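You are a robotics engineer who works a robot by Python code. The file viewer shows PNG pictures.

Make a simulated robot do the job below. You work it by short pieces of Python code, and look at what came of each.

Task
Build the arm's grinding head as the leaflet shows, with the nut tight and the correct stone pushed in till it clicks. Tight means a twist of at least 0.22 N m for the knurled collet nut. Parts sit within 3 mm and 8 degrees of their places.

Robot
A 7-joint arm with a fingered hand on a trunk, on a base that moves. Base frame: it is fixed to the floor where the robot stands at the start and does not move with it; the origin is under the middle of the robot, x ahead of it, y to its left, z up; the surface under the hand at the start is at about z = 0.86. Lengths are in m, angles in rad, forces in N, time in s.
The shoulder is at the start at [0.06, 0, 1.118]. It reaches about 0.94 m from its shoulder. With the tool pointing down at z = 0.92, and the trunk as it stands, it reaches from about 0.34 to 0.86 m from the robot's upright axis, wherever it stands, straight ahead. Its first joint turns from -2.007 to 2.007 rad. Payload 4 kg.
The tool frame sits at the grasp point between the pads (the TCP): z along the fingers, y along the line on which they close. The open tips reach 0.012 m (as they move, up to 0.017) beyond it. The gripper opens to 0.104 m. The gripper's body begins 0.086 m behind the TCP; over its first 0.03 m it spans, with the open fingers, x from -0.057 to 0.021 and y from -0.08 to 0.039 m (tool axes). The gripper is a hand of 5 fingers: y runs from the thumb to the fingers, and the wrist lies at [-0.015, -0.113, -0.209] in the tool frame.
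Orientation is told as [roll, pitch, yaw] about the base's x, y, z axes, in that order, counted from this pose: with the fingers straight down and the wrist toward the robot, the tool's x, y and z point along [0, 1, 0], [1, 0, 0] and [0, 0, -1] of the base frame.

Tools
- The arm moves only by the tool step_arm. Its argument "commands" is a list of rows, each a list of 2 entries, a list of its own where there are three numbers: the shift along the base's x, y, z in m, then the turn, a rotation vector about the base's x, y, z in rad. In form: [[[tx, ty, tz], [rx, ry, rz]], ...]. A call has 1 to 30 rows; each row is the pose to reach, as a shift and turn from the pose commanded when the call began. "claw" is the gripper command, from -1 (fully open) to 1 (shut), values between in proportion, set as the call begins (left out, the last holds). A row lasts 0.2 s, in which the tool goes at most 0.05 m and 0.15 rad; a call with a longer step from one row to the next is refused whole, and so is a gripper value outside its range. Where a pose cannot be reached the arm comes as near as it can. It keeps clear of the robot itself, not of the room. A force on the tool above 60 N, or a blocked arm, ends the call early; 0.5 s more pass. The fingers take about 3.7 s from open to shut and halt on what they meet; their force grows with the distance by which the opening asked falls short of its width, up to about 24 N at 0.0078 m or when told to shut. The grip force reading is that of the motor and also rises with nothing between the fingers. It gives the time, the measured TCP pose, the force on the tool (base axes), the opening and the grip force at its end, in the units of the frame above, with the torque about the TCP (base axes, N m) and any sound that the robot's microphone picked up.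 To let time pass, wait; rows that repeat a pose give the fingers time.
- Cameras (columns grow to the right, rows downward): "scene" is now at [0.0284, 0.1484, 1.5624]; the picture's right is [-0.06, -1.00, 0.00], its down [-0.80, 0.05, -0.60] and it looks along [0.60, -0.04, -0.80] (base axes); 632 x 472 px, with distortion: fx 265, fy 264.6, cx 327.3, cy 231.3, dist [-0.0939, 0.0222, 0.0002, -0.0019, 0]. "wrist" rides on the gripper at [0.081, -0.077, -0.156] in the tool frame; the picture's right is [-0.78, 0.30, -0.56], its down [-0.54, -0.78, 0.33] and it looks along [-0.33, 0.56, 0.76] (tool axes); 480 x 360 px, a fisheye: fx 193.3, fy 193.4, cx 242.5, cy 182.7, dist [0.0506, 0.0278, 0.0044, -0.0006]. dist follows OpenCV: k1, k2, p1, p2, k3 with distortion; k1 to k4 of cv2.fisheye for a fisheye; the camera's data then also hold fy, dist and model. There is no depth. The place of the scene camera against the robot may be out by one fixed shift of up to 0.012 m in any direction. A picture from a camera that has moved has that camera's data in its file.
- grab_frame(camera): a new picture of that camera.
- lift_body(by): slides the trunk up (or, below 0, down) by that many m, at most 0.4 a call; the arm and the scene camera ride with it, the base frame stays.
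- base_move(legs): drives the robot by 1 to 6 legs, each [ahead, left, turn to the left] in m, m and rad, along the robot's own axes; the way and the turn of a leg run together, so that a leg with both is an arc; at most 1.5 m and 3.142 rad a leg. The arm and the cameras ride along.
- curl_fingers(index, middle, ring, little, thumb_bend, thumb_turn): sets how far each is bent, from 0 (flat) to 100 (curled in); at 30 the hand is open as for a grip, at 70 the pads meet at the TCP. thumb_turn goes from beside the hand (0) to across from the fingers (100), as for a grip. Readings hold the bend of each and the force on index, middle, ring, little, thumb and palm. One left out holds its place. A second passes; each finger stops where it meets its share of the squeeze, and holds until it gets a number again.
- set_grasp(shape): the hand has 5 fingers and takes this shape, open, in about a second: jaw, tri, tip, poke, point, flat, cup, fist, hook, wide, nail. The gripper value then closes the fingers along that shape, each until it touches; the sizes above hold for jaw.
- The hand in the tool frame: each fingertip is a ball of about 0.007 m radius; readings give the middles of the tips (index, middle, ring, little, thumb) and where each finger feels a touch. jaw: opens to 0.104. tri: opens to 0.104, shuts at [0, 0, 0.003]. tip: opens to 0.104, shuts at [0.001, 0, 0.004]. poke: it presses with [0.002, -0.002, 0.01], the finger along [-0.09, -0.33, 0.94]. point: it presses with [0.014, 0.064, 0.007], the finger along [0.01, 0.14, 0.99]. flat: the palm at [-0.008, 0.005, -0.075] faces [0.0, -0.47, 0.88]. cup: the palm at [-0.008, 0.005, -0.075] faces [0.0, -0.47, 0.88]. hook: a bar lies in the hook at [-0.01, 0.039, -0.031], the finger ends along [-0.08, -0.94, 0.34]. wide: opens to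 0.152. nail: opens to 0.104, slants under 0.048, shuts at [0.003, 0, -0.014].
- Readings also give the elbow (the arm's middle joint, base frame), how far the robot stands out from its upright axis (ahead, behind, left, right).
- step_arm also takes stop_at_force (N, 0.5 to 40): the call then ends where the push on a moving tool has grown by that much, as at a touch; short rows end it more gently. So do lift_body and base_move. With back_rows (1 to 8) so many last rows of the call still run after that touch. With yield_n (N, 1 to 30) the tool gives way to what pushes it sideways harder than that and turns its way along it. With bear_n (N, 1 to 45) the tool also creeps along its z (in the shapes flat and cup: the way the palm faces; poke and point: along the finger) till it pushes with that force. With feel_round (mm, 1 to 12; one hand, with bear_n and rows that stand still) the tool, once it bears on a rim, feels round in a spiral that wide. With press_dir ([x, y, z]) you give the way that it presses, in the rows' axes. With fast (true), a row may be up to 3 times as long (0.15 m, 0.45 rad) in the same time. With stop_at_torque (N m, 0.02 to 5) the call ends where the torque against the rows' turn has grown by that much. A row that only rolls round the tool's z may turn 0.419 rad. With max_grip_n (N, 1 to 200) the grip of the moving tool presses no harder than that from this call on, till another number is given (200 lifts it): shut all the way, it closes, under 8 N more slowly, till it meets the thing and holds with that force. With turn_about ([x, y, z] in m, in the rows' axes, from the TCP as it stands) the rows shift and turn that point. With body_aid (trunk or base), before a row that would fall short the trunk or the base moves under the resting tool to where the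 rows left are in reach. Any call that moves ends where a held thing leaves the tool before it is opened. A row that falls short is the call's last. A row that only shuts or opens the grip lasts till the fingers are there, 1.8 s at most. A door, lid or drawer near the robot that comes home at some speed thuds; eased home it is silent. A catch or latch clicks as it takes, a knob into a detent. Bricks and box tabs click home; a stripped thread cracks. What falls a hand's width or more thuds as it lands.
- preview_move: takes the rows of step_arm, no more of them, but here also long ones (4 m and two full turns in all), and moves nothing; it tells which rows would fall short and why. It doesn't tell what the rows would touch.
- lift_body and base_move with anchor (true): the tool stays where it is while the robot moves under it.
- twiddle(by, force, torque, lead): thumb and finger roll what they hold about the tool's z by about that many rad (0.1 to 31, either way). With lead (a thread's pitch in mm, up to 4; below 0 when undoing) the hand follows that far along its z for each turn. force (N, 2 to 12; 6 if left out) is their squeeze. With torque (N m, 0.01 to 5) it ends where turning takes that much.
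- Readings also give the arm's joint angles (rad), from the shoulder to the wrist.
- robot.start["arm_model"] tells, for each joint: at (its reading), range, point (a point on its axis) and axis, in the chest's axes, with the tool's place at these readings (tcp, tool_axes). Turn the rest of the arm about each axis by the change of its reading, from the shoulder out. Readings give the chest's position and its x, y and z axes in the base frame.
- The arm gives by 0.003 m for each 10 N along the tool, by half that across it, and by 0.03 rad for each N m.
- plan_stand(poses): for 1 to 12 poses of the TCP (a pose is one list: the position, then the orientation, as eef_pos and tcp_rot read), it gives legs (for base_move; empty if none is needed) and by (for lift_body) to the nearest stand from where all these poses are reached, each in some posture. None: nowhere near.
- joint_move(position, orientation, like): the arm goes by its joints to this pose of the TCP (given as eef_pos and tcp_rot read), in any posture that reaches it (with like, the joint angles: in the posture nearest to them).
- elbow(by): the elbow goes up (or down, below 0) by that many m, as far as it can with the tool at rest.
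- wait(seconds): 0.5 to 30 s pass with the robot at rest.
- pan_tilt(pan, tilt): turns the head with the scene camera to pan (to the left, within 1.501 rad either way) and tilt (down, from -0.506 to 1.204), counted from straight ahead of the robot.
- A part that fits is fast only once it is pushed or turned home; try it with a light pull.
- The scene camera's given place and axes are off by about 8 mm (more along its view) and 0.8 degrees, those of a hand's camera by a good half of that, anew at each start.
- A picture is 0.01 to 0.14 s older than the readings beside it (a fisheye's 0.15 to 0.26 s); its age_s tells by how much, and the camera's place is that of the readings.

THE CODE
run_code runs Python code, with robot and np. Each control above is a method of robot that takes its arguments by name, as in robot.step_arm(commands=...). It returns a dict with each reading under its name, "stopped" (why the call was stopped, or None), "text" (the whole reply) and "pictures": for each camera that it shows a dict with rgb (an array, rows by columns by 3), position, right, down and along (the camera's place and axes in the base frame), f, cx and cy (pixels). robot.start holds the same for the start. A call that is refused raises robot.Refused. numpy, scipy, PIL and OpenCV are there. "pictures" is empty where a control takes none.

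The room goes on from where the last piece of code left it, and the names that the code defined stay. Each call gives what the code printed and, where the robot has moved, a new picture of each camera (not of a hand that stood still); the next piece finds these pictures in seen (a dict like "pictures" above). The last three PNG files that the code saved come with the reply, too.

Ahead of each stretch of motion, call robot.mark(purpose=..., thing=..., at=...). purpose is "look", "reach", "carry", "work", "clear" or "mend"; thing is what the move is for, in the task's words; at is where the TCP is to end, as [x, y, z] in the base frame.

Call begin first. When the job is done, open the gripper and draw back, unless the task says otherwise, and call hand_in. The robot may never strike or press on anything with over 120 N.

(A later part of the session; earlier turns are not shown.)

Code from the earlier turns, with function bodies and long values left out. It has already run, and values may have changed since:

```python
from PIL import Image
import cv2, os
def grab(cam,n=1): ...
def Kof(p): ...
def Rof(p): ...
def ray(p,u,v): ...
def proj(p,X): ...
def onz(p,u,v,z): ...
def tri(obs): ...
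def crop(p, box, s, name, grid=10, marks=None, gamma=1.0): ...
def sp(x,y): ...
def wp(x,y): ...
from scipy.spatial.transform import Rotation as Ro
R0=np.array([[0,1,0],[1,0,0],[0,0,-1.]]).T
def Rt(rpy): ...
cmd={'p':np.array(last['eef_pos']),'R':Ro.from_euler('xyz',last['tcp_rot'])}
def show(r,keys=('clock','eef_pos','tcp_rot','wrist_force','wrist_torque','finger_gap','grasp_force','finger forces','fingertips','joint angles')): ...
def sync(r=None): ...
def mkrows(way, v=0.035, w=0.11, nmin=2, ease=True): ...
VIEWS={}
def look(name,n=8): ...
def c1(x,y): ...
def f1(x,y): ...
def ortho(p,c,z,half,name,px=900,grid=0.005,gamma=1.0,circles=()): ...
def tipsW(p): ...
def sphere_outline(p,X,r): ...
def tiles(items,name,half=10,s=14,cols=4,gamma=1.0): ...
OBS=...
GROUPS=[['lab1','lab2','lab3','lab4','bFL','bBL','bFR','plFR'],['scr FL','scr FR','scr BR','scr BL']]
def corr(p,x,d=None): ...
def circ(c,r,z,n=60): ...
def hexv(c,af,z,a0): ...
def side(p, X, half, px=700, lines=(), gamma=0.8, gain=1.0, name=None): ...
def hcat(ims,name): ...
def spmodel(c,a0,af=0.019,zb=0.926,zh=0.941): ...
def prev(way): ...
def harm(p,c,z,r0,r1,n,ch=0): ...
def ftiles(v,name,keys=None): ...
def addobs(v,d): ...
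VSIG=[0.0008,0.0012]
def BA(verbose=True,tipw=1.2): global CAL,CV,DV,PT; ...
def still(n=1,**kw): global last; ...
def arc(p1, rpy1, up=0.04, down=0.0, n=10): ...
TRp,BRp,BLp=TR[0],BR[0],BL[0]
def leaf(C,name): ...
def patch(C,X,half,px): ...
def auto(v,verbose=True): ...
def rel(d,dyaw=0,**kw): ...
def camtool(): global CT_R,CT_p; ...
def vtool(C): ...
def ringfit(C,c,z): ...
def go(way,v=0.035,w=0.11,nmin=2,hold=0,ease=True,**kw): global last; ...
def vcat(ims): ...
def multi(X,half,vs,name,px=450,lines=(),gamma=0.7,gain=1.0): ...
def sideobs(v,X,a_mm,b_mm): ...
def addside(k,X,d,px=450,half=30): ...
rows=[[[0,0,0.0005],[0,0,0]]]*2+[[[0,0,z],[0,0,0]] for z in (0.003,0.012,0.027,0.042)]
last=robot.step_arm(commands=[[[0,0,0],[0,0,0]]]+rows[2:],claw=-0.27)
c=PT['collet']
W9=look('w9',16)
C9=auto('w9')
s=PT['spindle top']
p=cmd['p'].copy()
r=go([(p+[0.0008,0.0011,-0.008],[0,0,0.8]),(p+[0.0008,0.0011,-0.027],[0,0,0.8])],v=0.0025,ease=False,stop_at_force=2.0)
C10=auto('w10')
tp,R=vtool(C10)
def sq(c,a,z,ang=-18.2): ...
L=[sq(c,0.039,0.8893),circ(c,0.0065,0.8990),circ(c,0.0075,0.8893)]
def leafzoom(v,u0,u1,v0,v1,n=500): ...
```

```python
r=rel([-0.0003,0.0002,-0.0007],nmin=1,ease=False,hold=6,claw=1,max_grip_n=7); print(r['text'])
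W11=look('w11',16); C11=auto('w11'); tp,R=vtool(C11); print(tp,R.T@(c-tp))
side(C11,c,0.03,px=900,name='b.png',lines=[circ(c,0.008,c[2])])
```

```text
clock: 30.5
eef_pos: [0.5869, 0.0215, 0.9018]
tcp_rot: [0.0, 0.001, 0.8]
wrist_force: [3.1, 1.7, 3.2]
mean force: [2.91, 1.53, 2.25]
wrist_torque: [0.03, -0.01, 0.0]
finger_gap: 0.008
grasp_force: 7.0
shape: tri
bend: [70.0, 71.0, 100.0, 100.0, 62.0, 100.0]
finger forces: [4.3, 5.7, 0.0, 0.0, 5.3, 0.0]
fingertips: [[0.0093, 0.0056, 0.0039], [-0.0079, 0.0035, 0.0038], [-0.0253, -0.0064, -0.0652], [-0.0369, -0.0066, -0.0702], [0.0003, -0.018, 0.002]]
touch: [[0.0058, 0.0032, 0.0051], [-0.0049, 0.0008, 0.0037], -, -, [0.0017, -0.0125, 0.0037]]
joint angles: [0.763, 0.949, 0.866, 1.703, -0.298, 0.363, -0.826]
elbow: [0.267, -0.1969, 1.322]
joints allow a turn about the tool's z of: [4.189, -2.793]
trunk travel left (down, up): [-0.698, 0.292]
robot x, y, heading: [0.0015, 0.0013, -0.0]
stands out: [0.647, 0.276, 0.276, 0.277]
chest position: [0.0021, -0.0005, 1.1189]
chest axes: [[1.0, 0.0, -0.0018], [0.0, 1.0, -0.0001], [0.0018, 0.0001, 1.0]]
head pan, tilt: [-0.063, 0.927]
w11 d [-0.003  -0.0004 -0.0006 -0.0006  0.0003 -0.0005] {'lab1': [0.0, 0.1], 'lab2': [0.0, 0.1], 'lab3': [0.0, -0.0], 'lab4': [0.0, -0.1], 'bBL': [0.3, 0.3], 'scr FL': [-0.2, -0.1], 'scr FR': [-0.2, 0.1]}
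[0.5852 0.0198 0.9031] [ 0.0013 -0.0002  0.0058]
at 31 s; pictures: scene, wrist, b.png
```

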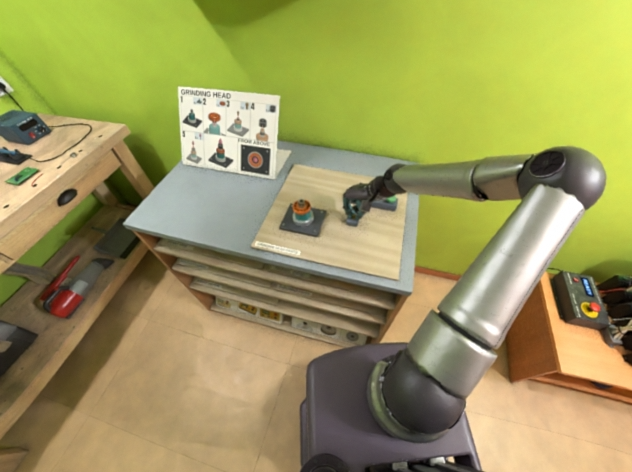

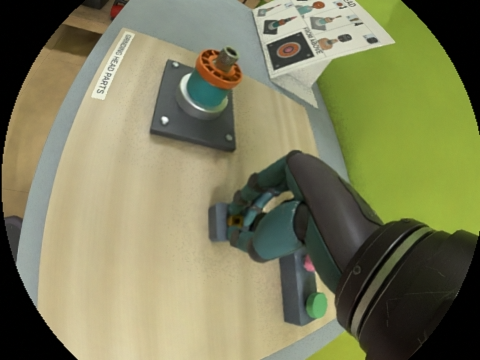

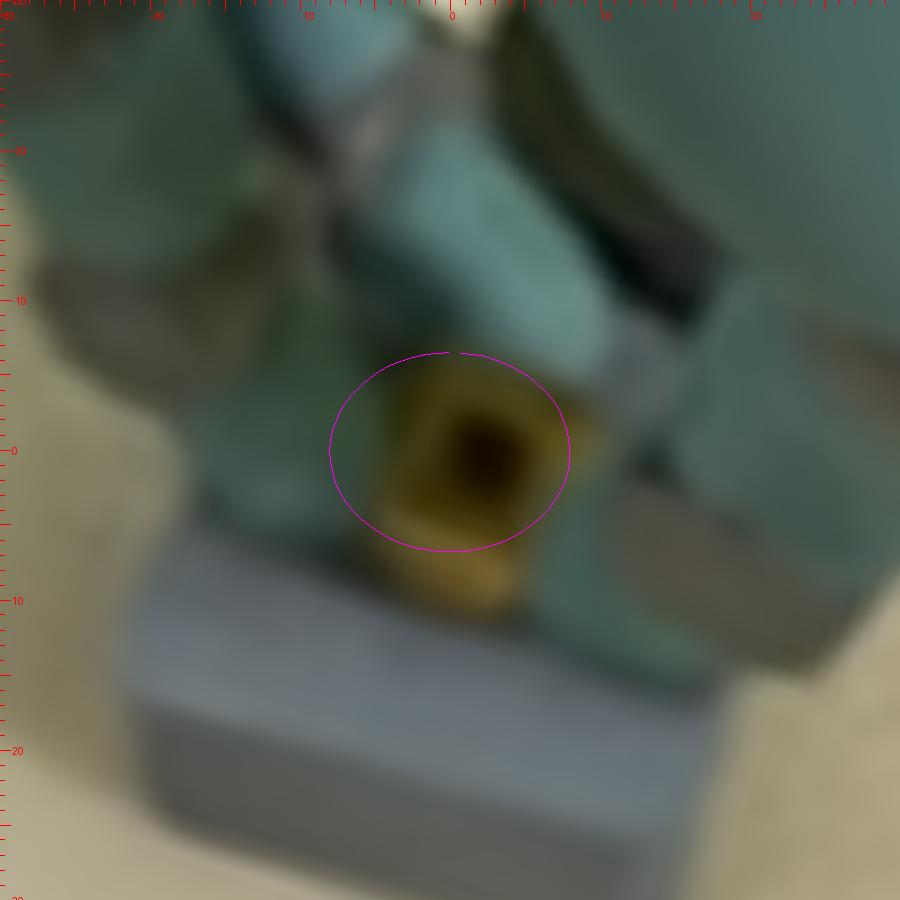

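```python
L=[sq(c,0.039,0.8893),circ(c,0.003,c[2])]
ims=[]
for v in ('w9','w10','w11'):
    ortho(CV[v],c,0.8893,0.03,'t.png',px=480,gamma=0.7,circles=(0.0075,)); i1=Image.open('t.png').copy()
    ortho(CV[v],c,c[2],0.012,'t.png',px=480,gamma=0.6,circles=(0.003,0.0075),grid=0.002); i2=Image.open('t.png').copy()
    ims.append(vcat([i1,i2]))
os.remove('t.png'); hcat(ims,'a.png')
for v in ('w9','w10','w11'): print(v,VIEWS[v]['position'],CV[v]['position'],VIEWS[v]['tcp'],vtool(CV[v])[0])
```

```text
w9 [0.4716 0.0221 1.0795] [0.4693 0.0206 1.0874] [0.5827 0.0208 0.9239] [0.5832 0.0188 0.9246]
w10 [0.473  0.0235 1.0573] [0.471  0.0219 1.0647] [0.5857 0.0205 0.9016] [0.5848 0.0201 0.9019]
w11 [0.4753 0.0234 1.0593] [0.4709 0.0218 1.0656] [0.5869 0.0215 0.9018] [0.5852 0.0198 0.9031]
at 31 s; pictures: a.png
```

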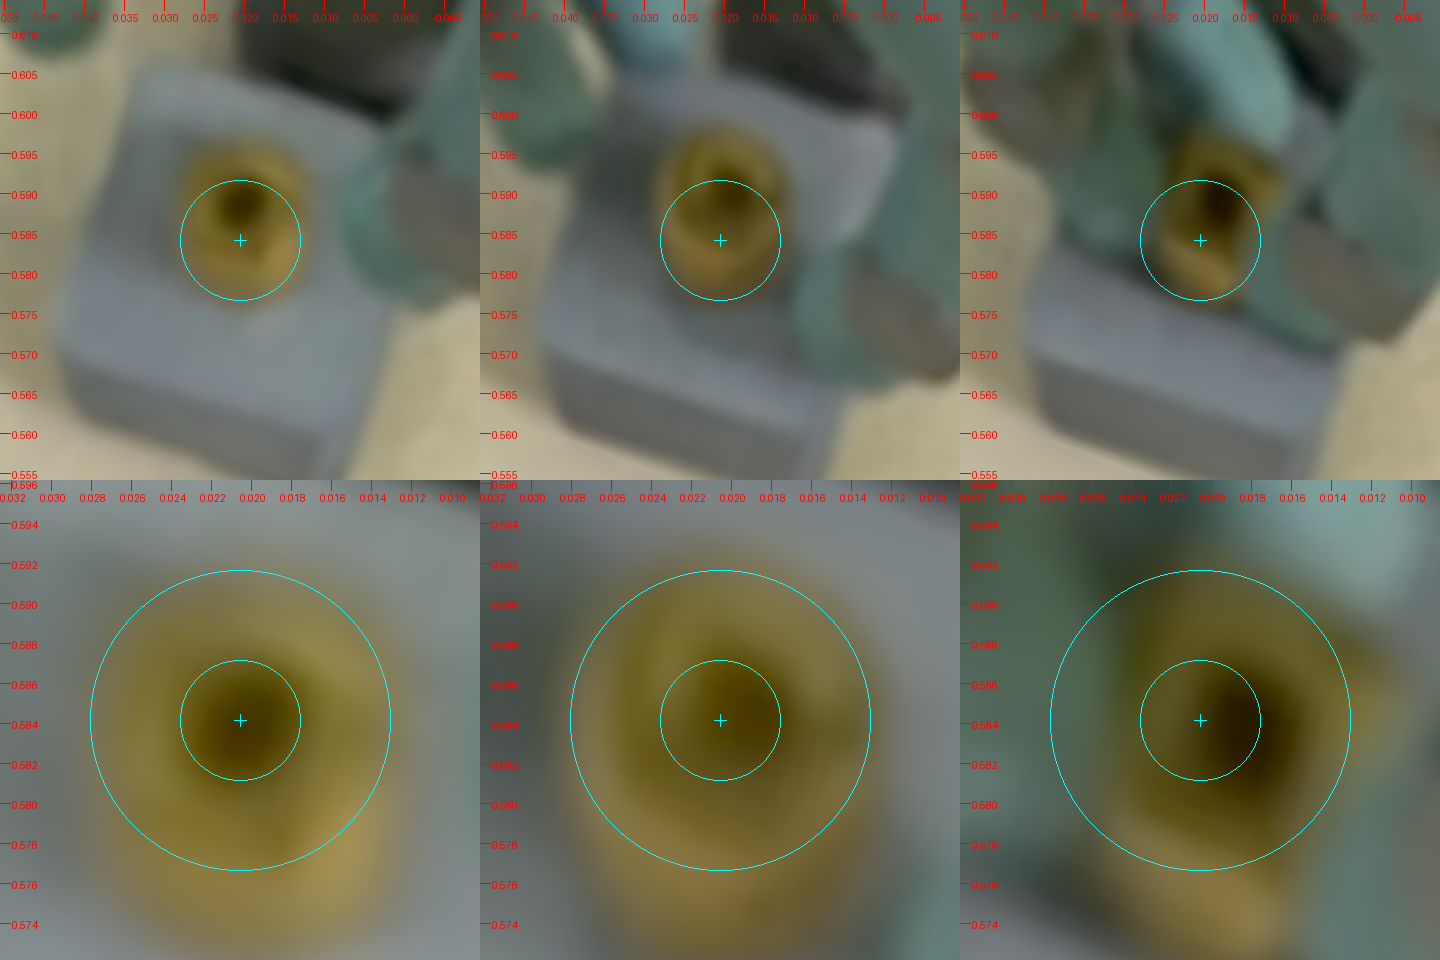

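```python
VSIG[0]=0.001
robot.mark(purpose='carry',thing='collet',at=[0.598,0.185,0.978])
p=cmd['p'].copy()
rows=[[[0.0014,0.0012,0.0005],[0,0,0]]]+[[[0.0021,0.0019,z],[0,0,0]] for z in (0.002,0.007,0.014,0.022,0.031,0.040)]
last=r=robot.step_arm(commands=rows); cmd['p']=p+rows[-1][0]; print(r['text'])
W12=look('w12',16); C12=auto('w12'); tp,R=vtool(C12); print(tp)
X=tp+R@np.array([0.001,-0.003,0.0058])
side(C12,X,0.03,px=900,name='b.png',lines=[circ(X,0.0075,X[2]),circ(X,0.0055,X[2]-0.026)])
S12=grab('scene',16); CS=corr(S12,CAL); side(CS,X,0.06,px=800,name='c.png')
```

```text
clock: 32.4
eef_pos: [0.5861, 0.022, 0.94]
tcp_rot: [0.0, 0.001, 0.8]
wrist_force: [1.0, -1.1, 0.3]
wrist_torque: [-0.01, -0.01, 0.03]
finger_gap: 0.0076
grasp_force: 6.8
shape: tri
bend: [70.0, 71.0, 100.0, 100.0, 62.0, 100.0]
finger forces: [3.3, 4.9, 0.1, 0.0, 6.4, 0.0]
fingertips: [[0.0093, 0.0056, 0.0039], [-0.0079, 0.0019, 0.0043], [-0.024, -0.0051, -0.0647], [-0.0369, -0.0066, -0.0702], [0.0014, -0.0177, 0.0021]]
touch: [[0.006, 0.0028, 0.0042], [-0.0041, -0.0003, 0.006], -, -, [0.001, -0.0129, 0.0027]]
joint angles: [0.789, 0.878, 0.913, 1.695, -0.267, 0.438, -0.81]
elbow: [0.2497, -0.1894, 1.3395]
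joints allow a turn about the tool's z of: [4.014, -2.618]
trunk travel left (down, up): [-0.698, 0.292]
robot x, y, heading: [0.0015, 0.0013, -0.0]
stands out: [0.647, 0.276, 0.276, 0.276]
chest position: [0.0019, -0.0006, 1.1189]
chest axes: [[1.0, 0.0, -0.0016], [0.0, 1.0, 0.0], [0.0016, 0.0, 1.0]]
head pan, tilt: [-0.063, 0.927]
w12 d [-0.0025 -0.0006 -0.001  -0.0005  0.0003  0.0001] {'lab1': [-0.1, 0.1], 'lab2': [0.1, 0.1], 'lab3': [0.0, 0.1], 'lab4': [-0.1, -0.1], 'scr FL': [0.1, -0.0], 'scr FR': [-0.1, -0.0]}
[0.5859 0.0207 0.9398]
at 32 s; pictures: scene, wrist, b.png, c.png
```

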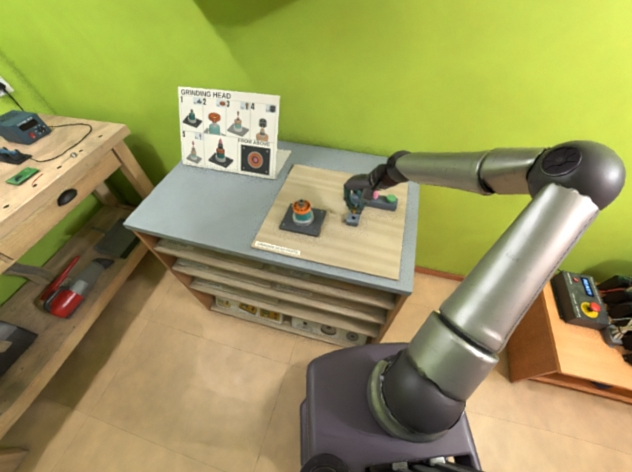

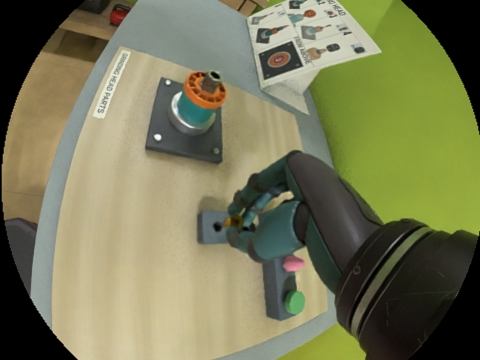

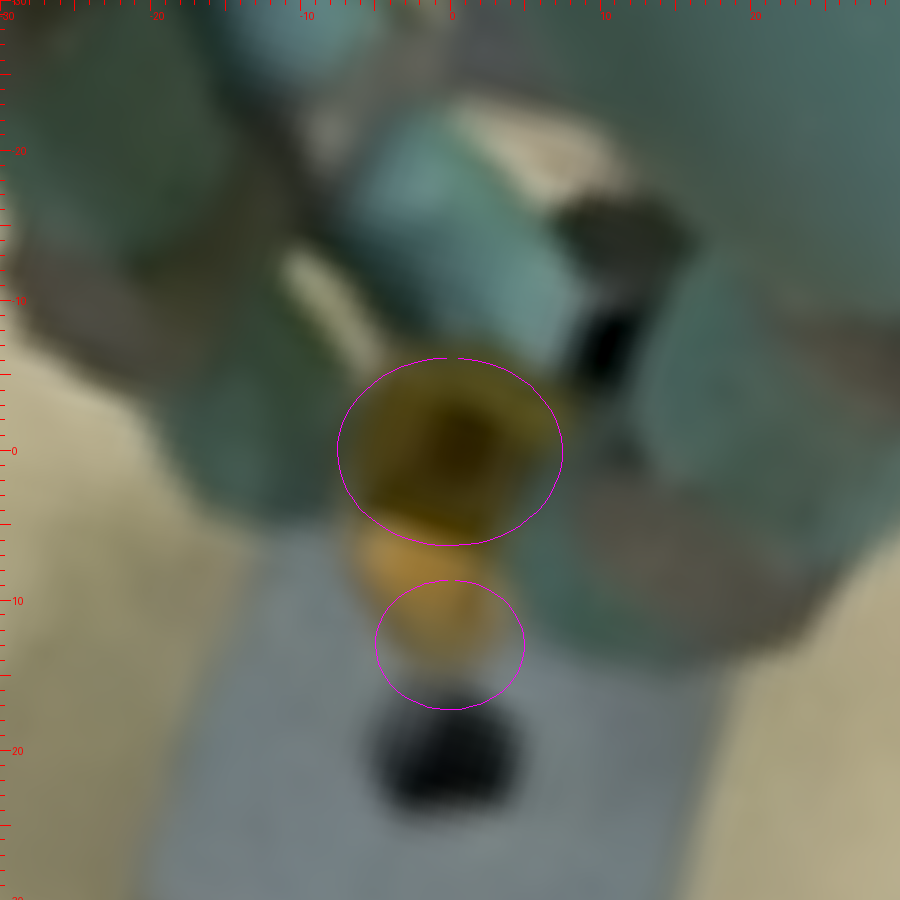

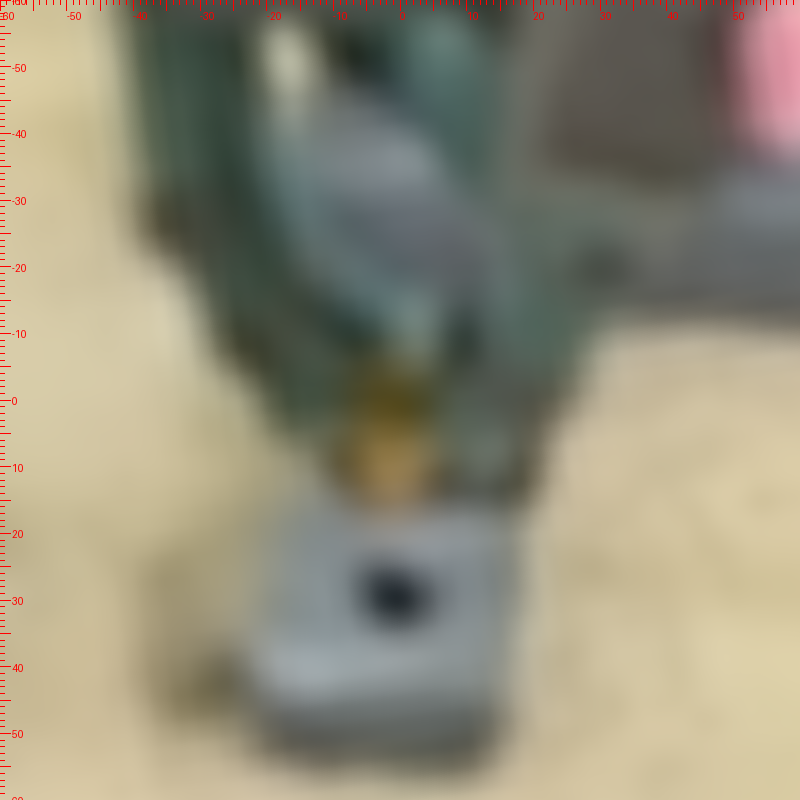

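```python
BA(['spindle top','collet','nut','pink']); camtool()
SP=PT['spindle top'].copy(); print(SP, np.mean([PT[k] for k in GROUPS[1]],0))
def pose_for(axis_t,yaw):
    R=Rt([0,0,yaw]); a=R@(np.array(axis_t)/np.linalg.norm(axis_t)); w=np.cross(a,[0,0,-1.])
    R2=Ro.from_rotvec(w).as_matrix()@R; return R2,Ro.from_matrix(R2@R0.T).as_euler('xyz')
tp,R=vtool(CV['w12']); 
Xb=X+[0.0015,0.0006,-0.025]; Xt=X+[0.0005,-0.0007,0]
# express in the camera of the earlier fit, then in tool axes of the new fit
def toT(C,Xw):
    tp,R=vtool(C); return R.T@(Xw-tp)
cb=toT(C12,Xb); ct=toT(C12,Xt); print(cb,ct)
R2,rpy=pose_for([0,0.05,1],0.6); tgt=SP+[0,0,0.008]-R2@cb; print(tgt,rpy)
r=go(arc(tgt,rpy,up=0.10,down=0.035),v=0.028,w=0.09); show(r)
W13=look('w13',16); C13=auto('w13'); tp,R=vtool(C13); print(tp,'bottom',tp+R@cb,'top',tp+R@ct)
b=tp+R@cb;t=tp+R@ct
hcat([side(C13,SP+[0,0,0.01],0.025,px=700,gamma=0.7),side(C13,SP+[0,0,0.01],0.025,px=700,gamma=0.7,lines=[circ(SP,0.006,SP[2]),circ(SP,0.01,SP[2]),circ(b,0.0045,b[2]),circ(t,0.003,t[2]),circ(SP,0.0172,0.945)])],'a.png')
```

```text
cal [ 0.0028 -0.0013 -0.007  -0.0101 -0.0039  0.002   0.0004  0.0042  0.0066
  0.0047  0.007   0.0027] 
sd  [0.0006 0.0006 0.001  0.002  0.0021 0.0023 0.0043 0.0037 0.0029 0.0044
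 0.005  0.0034] cost 64.89454055347936
{'w1': array([ 0.0009,  0.0001, -0.0002,  0.0011,  0.0002, -0.0004]), 'w0': array([ 0.0002, -0.0008, -0.0007, -0.0005,  0.0001, -0.0005]), 's0': array([ 0.    , -0.    , -0.0001, -0.0001, -0.0001, -0.0001]), 'w2': array([ 0.    ,  0.0002,  0.0005,  0.0001,  0.    , -0.0001]), 'w3': array([ 0.001 , -0.001 , -0.0007, -0.0005, -0.0006,  0.0012]), 'w6': array([-0.0007,  0.0001,  0.0003, -0.0006, -0.0002, -0.0015]), 'w4': array([ 0.0002, -0.0002,  0.0011, -0.0003,  0.0001,  0.0003]), 'w5': array([ 0.0001,  0.0005,  0.0004,  0.0003,  0.0001, -0.0001]), 'w7': array([ 0.0005,  0.0018,  0.0015,  0.0005, -0.0002,  0.0002]), 'w8': array([ 0.0001,  0.0002, -0.0011,  0.0005,  0.0002,  0.0008]), 'w9': array([ 0.0001, -0.0001,  0.0011,  0.0004,  0.    , -0.0001]), 'w10': array([ 0.0002, -0.0002,  0.0006,  0.    , -0.0005,  0.0001]), 'w11': array([-0.002 , -0.0001, -0.0007, -0.0003,  0.0005, -0.0002]), 'w12': array([-0.0016, -0.0003, -0.0008, -0.0004,  0.0004,  0.0002])}
collet [0.5844 0.0215 0.8978] [0.0009 0.0007 0.0011] {'w0': [0.2, 0.2], 'w2': [0.1, 0.1], 'w3': [0.0, 0.0], 'w6': [-0.2, 0.2], 'w4': [-0.1, -0.0], 'w5': [0.1, -0.1], 'w8': [-0.2, -0.2], 'w9': [0.1, -0.1]}
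nut [0.6212 0.005  0.8924] [0.001  0.0008 0.0011] {'w2': [0.0, 0.0], 'w3': [-0.1, 0.1], 'w6': [0.2, 0.2], 'w4': [0.1, 0.0], 'w5': [0.0, -0.0], 'w8': [-0.1, -0.1], 'w9': [-0.0, -0.1]}
pink [ 0.6624 -0.0628  0.9329] [0.0017 0.0012 0.0013] {'w2': [-0.1, -0.0], 'w3': [0.2, 0.1], 'w6': [0.8, 0.3], 'w4': [-0.1, -0.1], 'w5': [-0.4, 0.1]}
spindle top [0.5977 0.1862 0.9658] [0.0008 0.0007 0.0009] {'w1': [-0.1, 0.1], 'w0': [-0.2, 0.0], 's0': [-0.0, -0.1], 'w2': [-0.0, -0.0], 'w3': [-0.1, -0.1], 'w8': [0.1, 0.1], 'w9': [0.2, 0.2]}
[0.5977 0.1862 0.9658] [0.5971 0.1861 0.8861]
[ 0.0007 -0.0015  0.0301] [ 0.0005 -0.0032  0.0051]
[0.6006 0.1874 1.0038] [0.     0.0499 0.6   ]
stopped: None
  clock 34.8
  eef_pos [0.6021, 0.1872, 1.0011]
  tcp_rot [-0.002, 0.052, 0.6]
  wrist_force [0.3, -0.3, -0.1]
  wrist_torque [0.02, -0.01, -0.01]
  finger_gap 0.0058
  grasp_force 7.1
  finger forces [2.5, 3.9, 0.0, 0.1, 5.6, 0.0]
  fingertips [[0.0093, 0.0056, 0.0039], [-0.0099, 0.0026, 0.0038], [-0.025, -0.0055, -0.0661], [-0.0369, -0.0066, -0.0702], [-0.0005, -0.0178, 0.0029]]
  joint angles [0.164, 0.639, 0.576, 1.6, -0.3, 0.426, -0.143]
w13 d [-0.0001  0.0011  0.0002  0.0002  0.      0.0022] {'lab1': [-0.1, -0.0], 'lab2': [-0.1, -0.1], 'lab3': [0.0, 0.1], 'lab4': [0.1, 0.2], 'bFL': [-0.0, 0.3], 'scr FL': [0.1, -0.2], 'scr FR': [0.0, -0.3], 'scr BL': [-0.1, -0.4]}
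[0.6016 0.188  1.001 ] bottom [0.5988 0.1867 0.971 ] top [0.5985 0.1864 0.996 ]
at 35 s; pictures: scene, wrist, a.png
```

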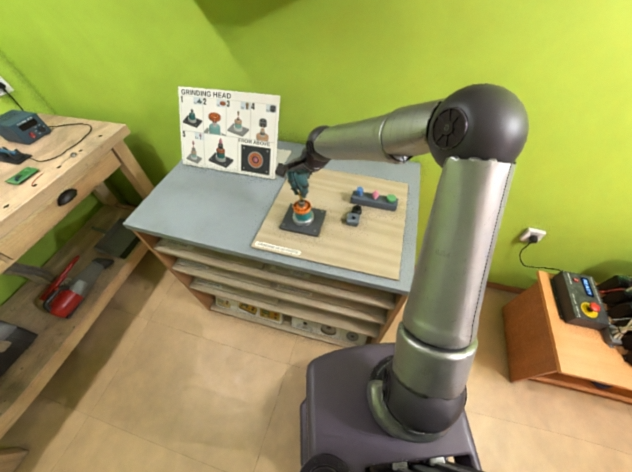

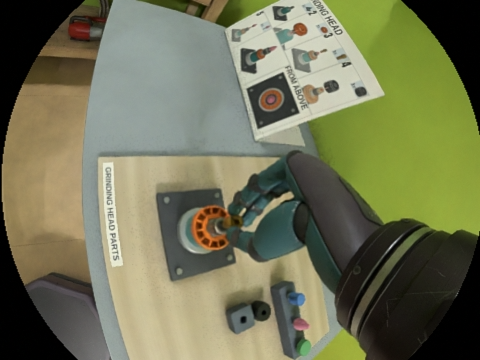

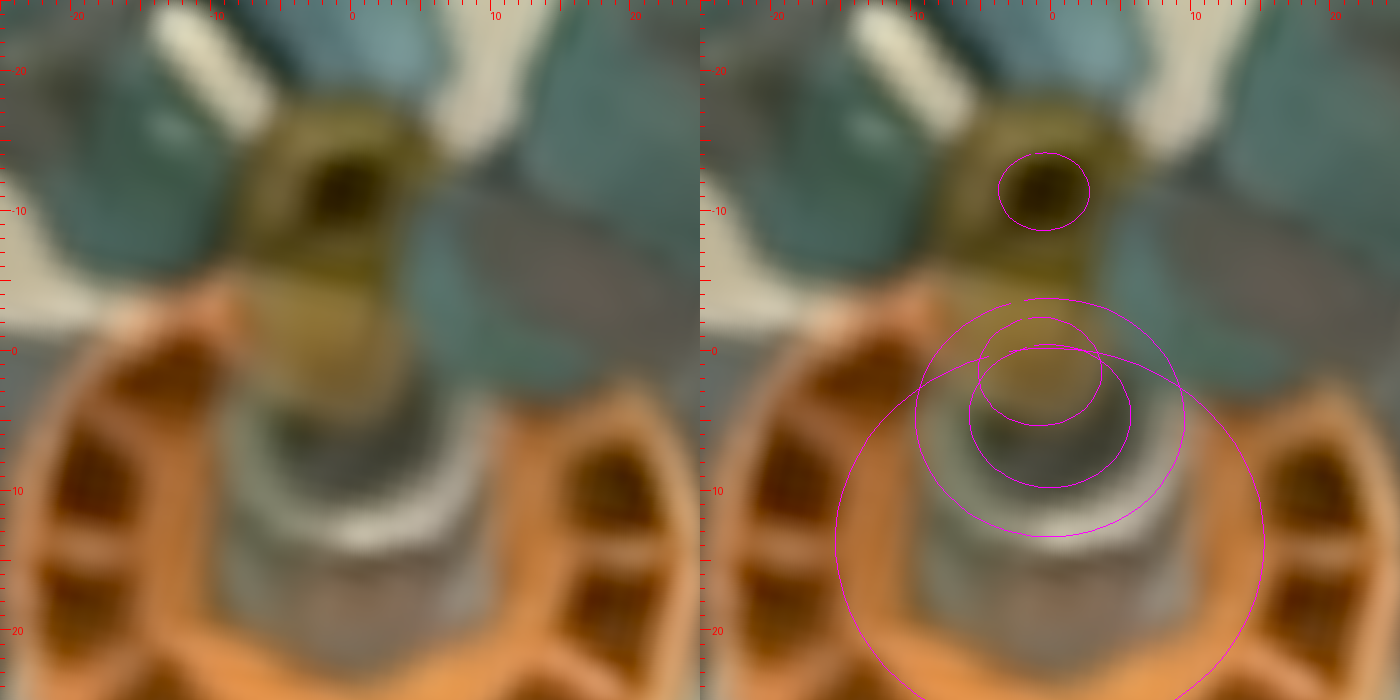

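```python
p=cmd['p'].copy(); rpy=cmd['R'].as_euler('xyz')
r=go([(p+[-0.0014,-0.0007,-0.0015],rpy),(p+[-0.0014,-0.0007,-0.026],rpy)],v=0.002,ease=False,stop_at_force=2.0); print(r['text'])
W14=look('w14',16); C14=auto('w14'); tp,R=vtool(C14); print(tp,'bottom',tp+R@cb,'top',tp+R@ct)
b=tp+R@cb;t=tp+R@ct
hcat([side(C14,SP+[0,0,0.005],0.025,px=700,gamma=0.7),side(C14,SP+[0,0,0.005],0.025,px=700,gamma=0.7,lines=[circ(SP,0.01,SP[2]),circ(SP,0.003,SP[2]+0.0085),circ(SP,0.0172,0.945)])],'a.png')
```

```text
clock: 38.3
eef_pos: [0.6008, 0.1873, 0.9794]
tcp_rot: [-0.002, 0.052, 0.6]
wrist_force: [-0.2, 0.3, 1.1]
wrist_torque: [0.02, -0.01, -0.01]
finger_gap: 0.0059
grasp_force: 7.2
shape: tri
bend: [70.0, 71.0, 100.0, 100.0, 62.0, 100.0]
finger forces: [2.9, 4.3, 0.1, 0.0, 5.7, 0.0]
fingertips: [[0.0093, 0.0056, 0.0039], [-0.0099, 0.0026, 0.0038], [-0.025, -0.0055, -0.0661], [-0.0369, -0.0066, -0.0702], [-0.0005, -0.0178, 0.0029]]
touch: [[0.0059, 0.0019, 0.0046], [-0.005, 0.0003, 0.0059], -, -, [-0.0004, -0.0123, 0.0032]]
joint angles: [0.147, 0.665, 0.548, 1.623, -0.314, 0.374, -0.136]
elbow: [0.2732, -0.0356, 1.3953]
joints allow a turn about the tool's z of: [2.793, -2.094]
trunk travel left (down, up): [-0.698, 0.292]
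robot x, y, heading: [0.0015, 0.0013, -0.0]
stands out: [0.658, 0.276, 0.276, 0.276]
chest position: [0.0016, 0.0006, 1.1187]
chest axes: [[1.0, 0.0, -0.0017], [0.0, 1.0, -0.0008], [0.0017, 0.0008, 1.0]]
head pan, tilt: [-0.063, 0.927]
stopped in row 14: the force on the tool changed by as much as was asked; the commanded pose now lies on the row's line, as far along as the tool got
w14 d [ 0.0008  0.0005 -0.0004  0.0001 -0.0001  0.0005] {'lab1': [-0.0, -0.1], 'lab2': [0.0, -0.0], 'lab3': [-0.0, 0.1], 'lab4': [0.0, -0.0], 'bFL': [-0.1, 0.2], 'scr FL': [0.1, 0.2], 'scr FR': [0.2, -0.2], 'scr BL': [-0.2, -0.1]}
[0.6007 0.1875 0.9792] bottom [0.5979 0.1863 0.9492] top [0.5976 0.186  0.9742]
at 38 s; pictures: scene, wrist, a.png
```

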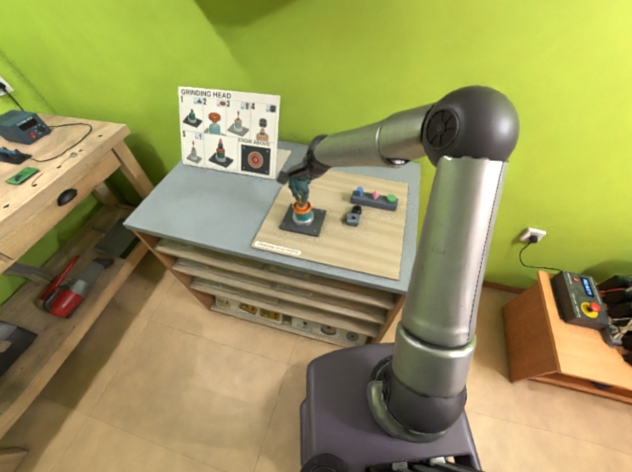

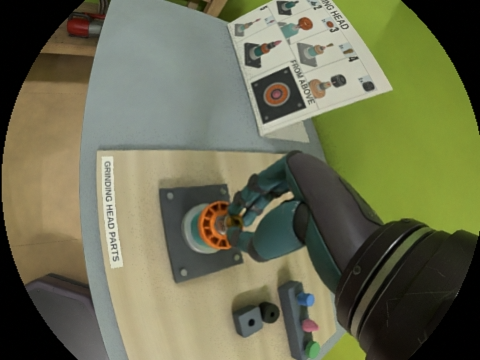

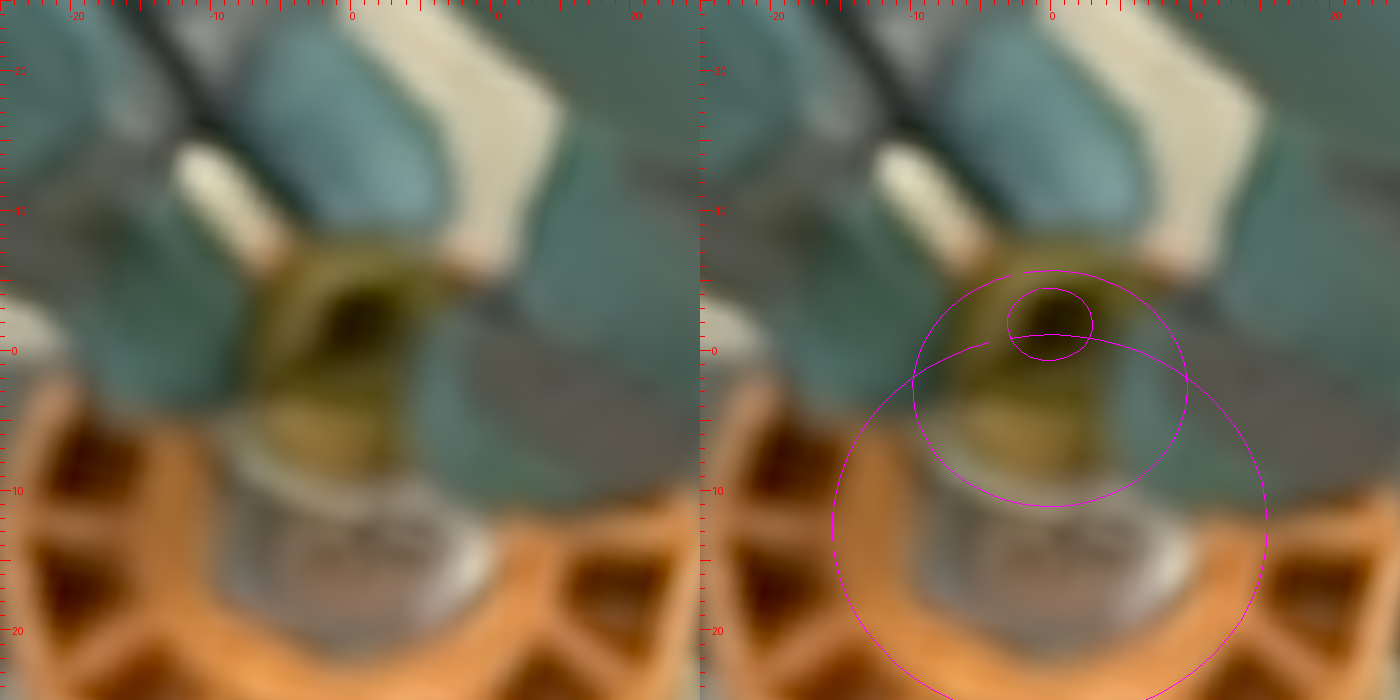

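```python
robot.mark(purpose='clear',thing='collet',at=[0.600,0.186,1.01])
cmd['p']=np.array([0.6005,0.1872,0.9793])
rows=[[[0,0,0],[0,0,0]]]*2+[[[0,0,z],[0,0,0]] for z in (0.003,0.011,0.023,0.033)]
last=robot.step_arm(commands=rows,claw=0.1,max_grip_n=10); cmd['p']=cmd['p']+[0,0,0.033]; show(last,('eef_pos','finger_gap','wrist_force'))
n=PT['nut'].copy()
robot.mark(purpose='reach',thing='knurled collet nut',at=[n[0],n[1],0.887])
last=robot.set_grasp(shape='tip'); show(last,('eef_pos','finger_gap','fingertips'))
W15=look('w15',16); C15=auto('w15')
hcat([side(C15,SP+[0,0,0.005],0.025,px=700,gamma=0.7),side(C15,SP+[0,0,0.005],0.025,px=700,gamma=0.7,lines=[circ(SP,0.01,SP[2]),circ(SP,0.003,SP[2]+0.0085),circ(SP,0.0172,0.945)])],'a.png')
prev([([n[0],n[1],0.92],[0,0,1.08]),([n[0],n[1],0.886],[0,0,1.08])])
r=go(arc([n[0],n[1],0.922],[0,0,1.08],up=0.01,down=0.07),v=0.028,w=0.09,claw=0.14); show(r)
W16=look('w16',16); C16=auto('w16'); tp,R=vtool(C16); print(tp,R.T@(n-tp))
side(C16,n,0.04,px=900,name='b.png',gamma=0.6,lines=[circ(n,0.004,n[2]),circ(n,0.0155,0.8695),circ(n,0.0155,0.889)])
```

```text
stopped: None
  eef_pos [0.5989, 0.1847, 1.0136]
  finger_gap 0.047
  wrist_force [0.5, 0.6, -0.1]
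stopped: None
  eef_pos [0.5988, 0.1848, 1.0137]
  finger_gap 0.1037
  fingertips [[-0.0004, 0.058, 0.0023], [-0.0089, -0.002, -0.0453], [-0.0252, -0.0069, -0.0555], [-0.0356, -0.0086, -0.0626], [-0.0001, -0.0593, 0.0018]]
w15 d [ 0.001   0.0005 -0.0001  0.0002 -0.0002 -0.0001] {'lab1': [0.0, -0.1], 'lab2': [-0.1, -0.1], 'lab3': [0.0, 0.1], 'lab4': [-0.0, 0.1], 'bFL': [0.1, 0.2], 'scr FL': [0.1, -0.4], 'scr FR': [0.0, -0.2], 'scr BL': [-0.1, 0.3]}
every row is in reach
fingertips at the last pose, as now bent (base frame): [[0.648, 0.056, 0.885], [0.627, -0.002, 0.932], [0.639, -0.013, 0.943], [0.648, -0.019, 0.949], [0.592, -0.047, 0.885]]
stopped: None
  clock 45.1
  eef_pos [0.6216, 0.0042, 0.9223]
  tcp_rot [-0.004, 0.002, 1.077]
  wrist_force [0.7, -0.1, 0.0]
  wrist_torque [-0.02, -0.01, 0.0]
  finger_gap 0.0453
  grasp_force 0.1
  finger forces [0.0, 0.0, 0.0, 0.1, 0.0, 0.0]
  fingertips [[0.0001, 0.0294, 0.0042], [-0.0078, -0.0037, -0.0473], [-0.0252, -0.0069, -0.0555], [-0.0367, -0.0078, -0.0623], [-0.0005, -0.03, 0.0031]]
  joint angles [0.764, 1.077, 0.962, 1.431, -0.286, 0.714, -1.129]
w16 d [ 0.0009  0.0005  0.0009  0.0008 -0.0001  0.0003] {'lab1': [0.0, -0.1], 'lab2': [0.2, -0.1], 'lab3': [-0.0, 0.0], 'lab4': [-0.2, -0.0], 'bBL': [-0.3, -0.5], 'scr FL': [0.3, 0.0], 'scr FR': [0.1, 0.2]}
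[0.6215 0.0033 0.922 ] [0.0011 0.0014 0.0296]
at 45 s; pictures: scene, wrist, a.png, b.png
```

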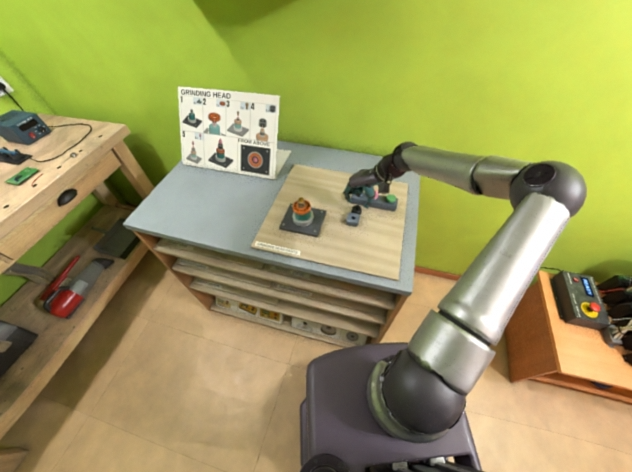

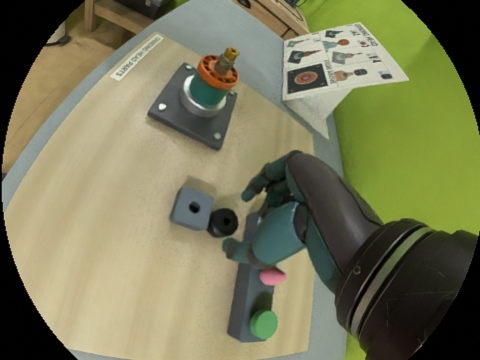

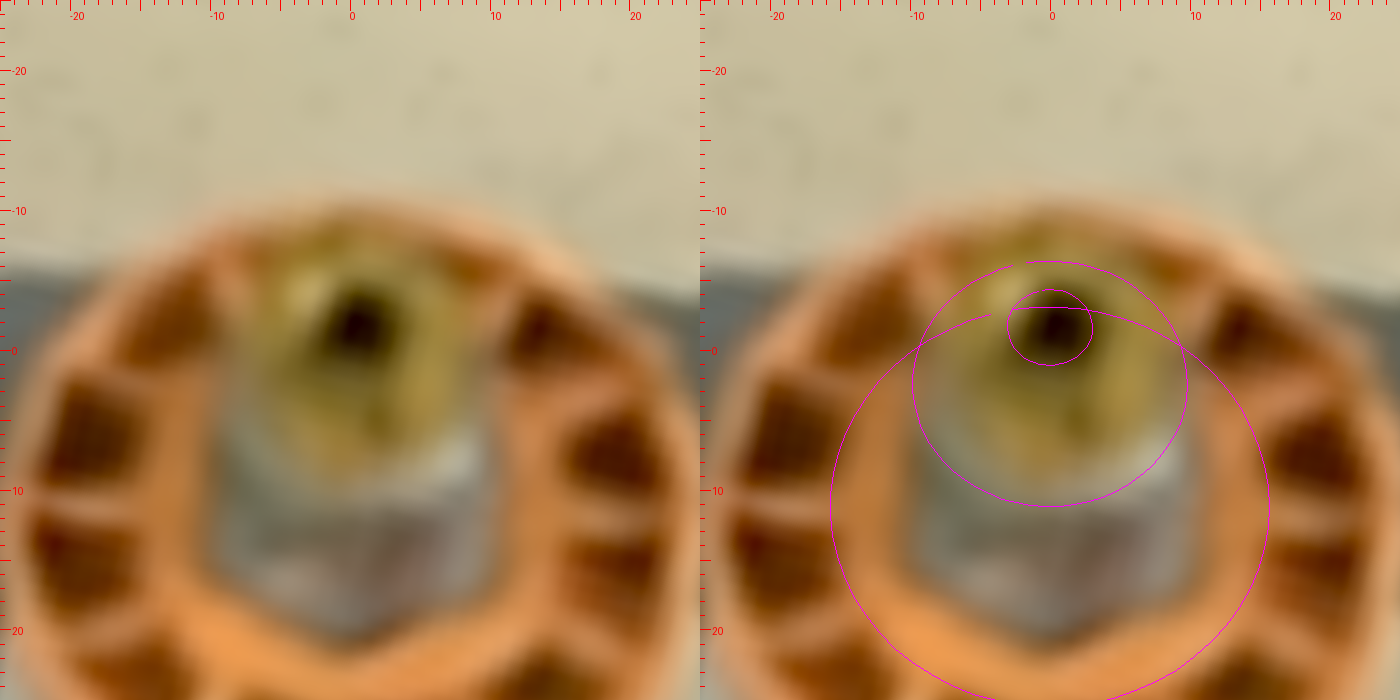

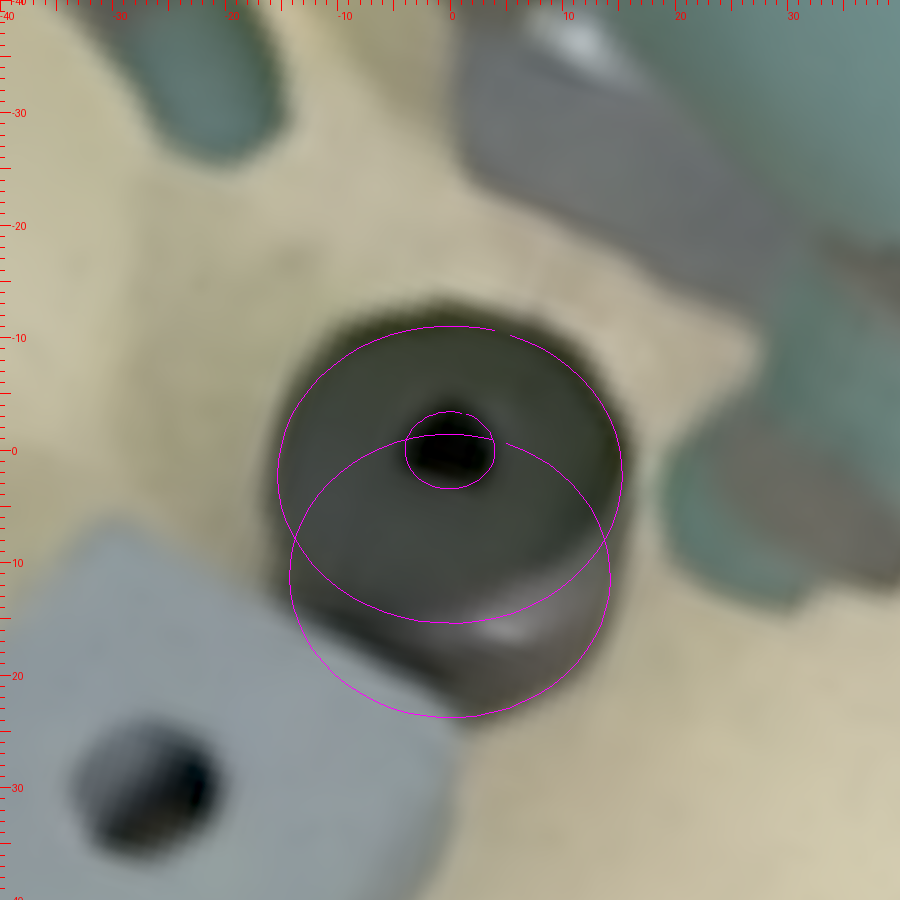

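```python
OBS['w16']['nut']=sideobs('w16',n,0,-0.3)
multi([0.681,-0.009,0.92],0.03,['w2','w3','w4','w6','w13','w14'],'a.png')
# hand picture rectified on planes of constant tool x
def toolplane(C,x,name=None,px=650):
    from PIL import ImageDraw
    tp,R=vtool(C); Y,Z=np.meshgrid(np.linspace(-0.05,0.08,px),np.linspace(-0.11,0.02,px))
    Xw=tp+np.stack([np.full(Y.size,x),Y.ravel(),Z.ravel()],1)@R.T
    uv=proj(C,Xw).reshape(px,px,2).astype(np.float32); a=cv2.remap(C['f32'],uv[...,0],uv[...,1],cv2.INTER_CUBIC)
    im=Image.fromarray((255*(np.clip(a,0,255)/255)**0.55).astype(np.uint8)); d=ImageDraw.Draw(im)
    for k in range(14):
        d.line([k*50,0,k*50,8],fill=(255,0,0)); d.text((k*50,8),str(-50+10*k),fill=(255,0,0)); d.line([0,k*50,8,k*50],fill=(255,0,0)); d.text((10,k*50-5),str(-110+10*k),fill=(255,0,0))
    return im
hcat([vcat([toolplane(C16,0.004),toolplane(C15,0.004)]),vcat([toolplane(C16,-0.009),toolplane(C15,-0.009)])],'b.png')
S16=grab('scene',16); crop(S16,(335,160,410,230),14,'c.png',gamma=0.7,marks=proj(corr(S16,CAL),tipsW(W16)))
```

```text
w2 az -25.8 el 24.0; w3 az -13.6 el 31.4; w4 az -10.8 el 25.8; w6 az -51.2 el 42.5; w13 az -50.8 el 40.3; w14 az -50.6 el 37.7;
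at 45 s; pictures: a.png, b.png, c.png
```

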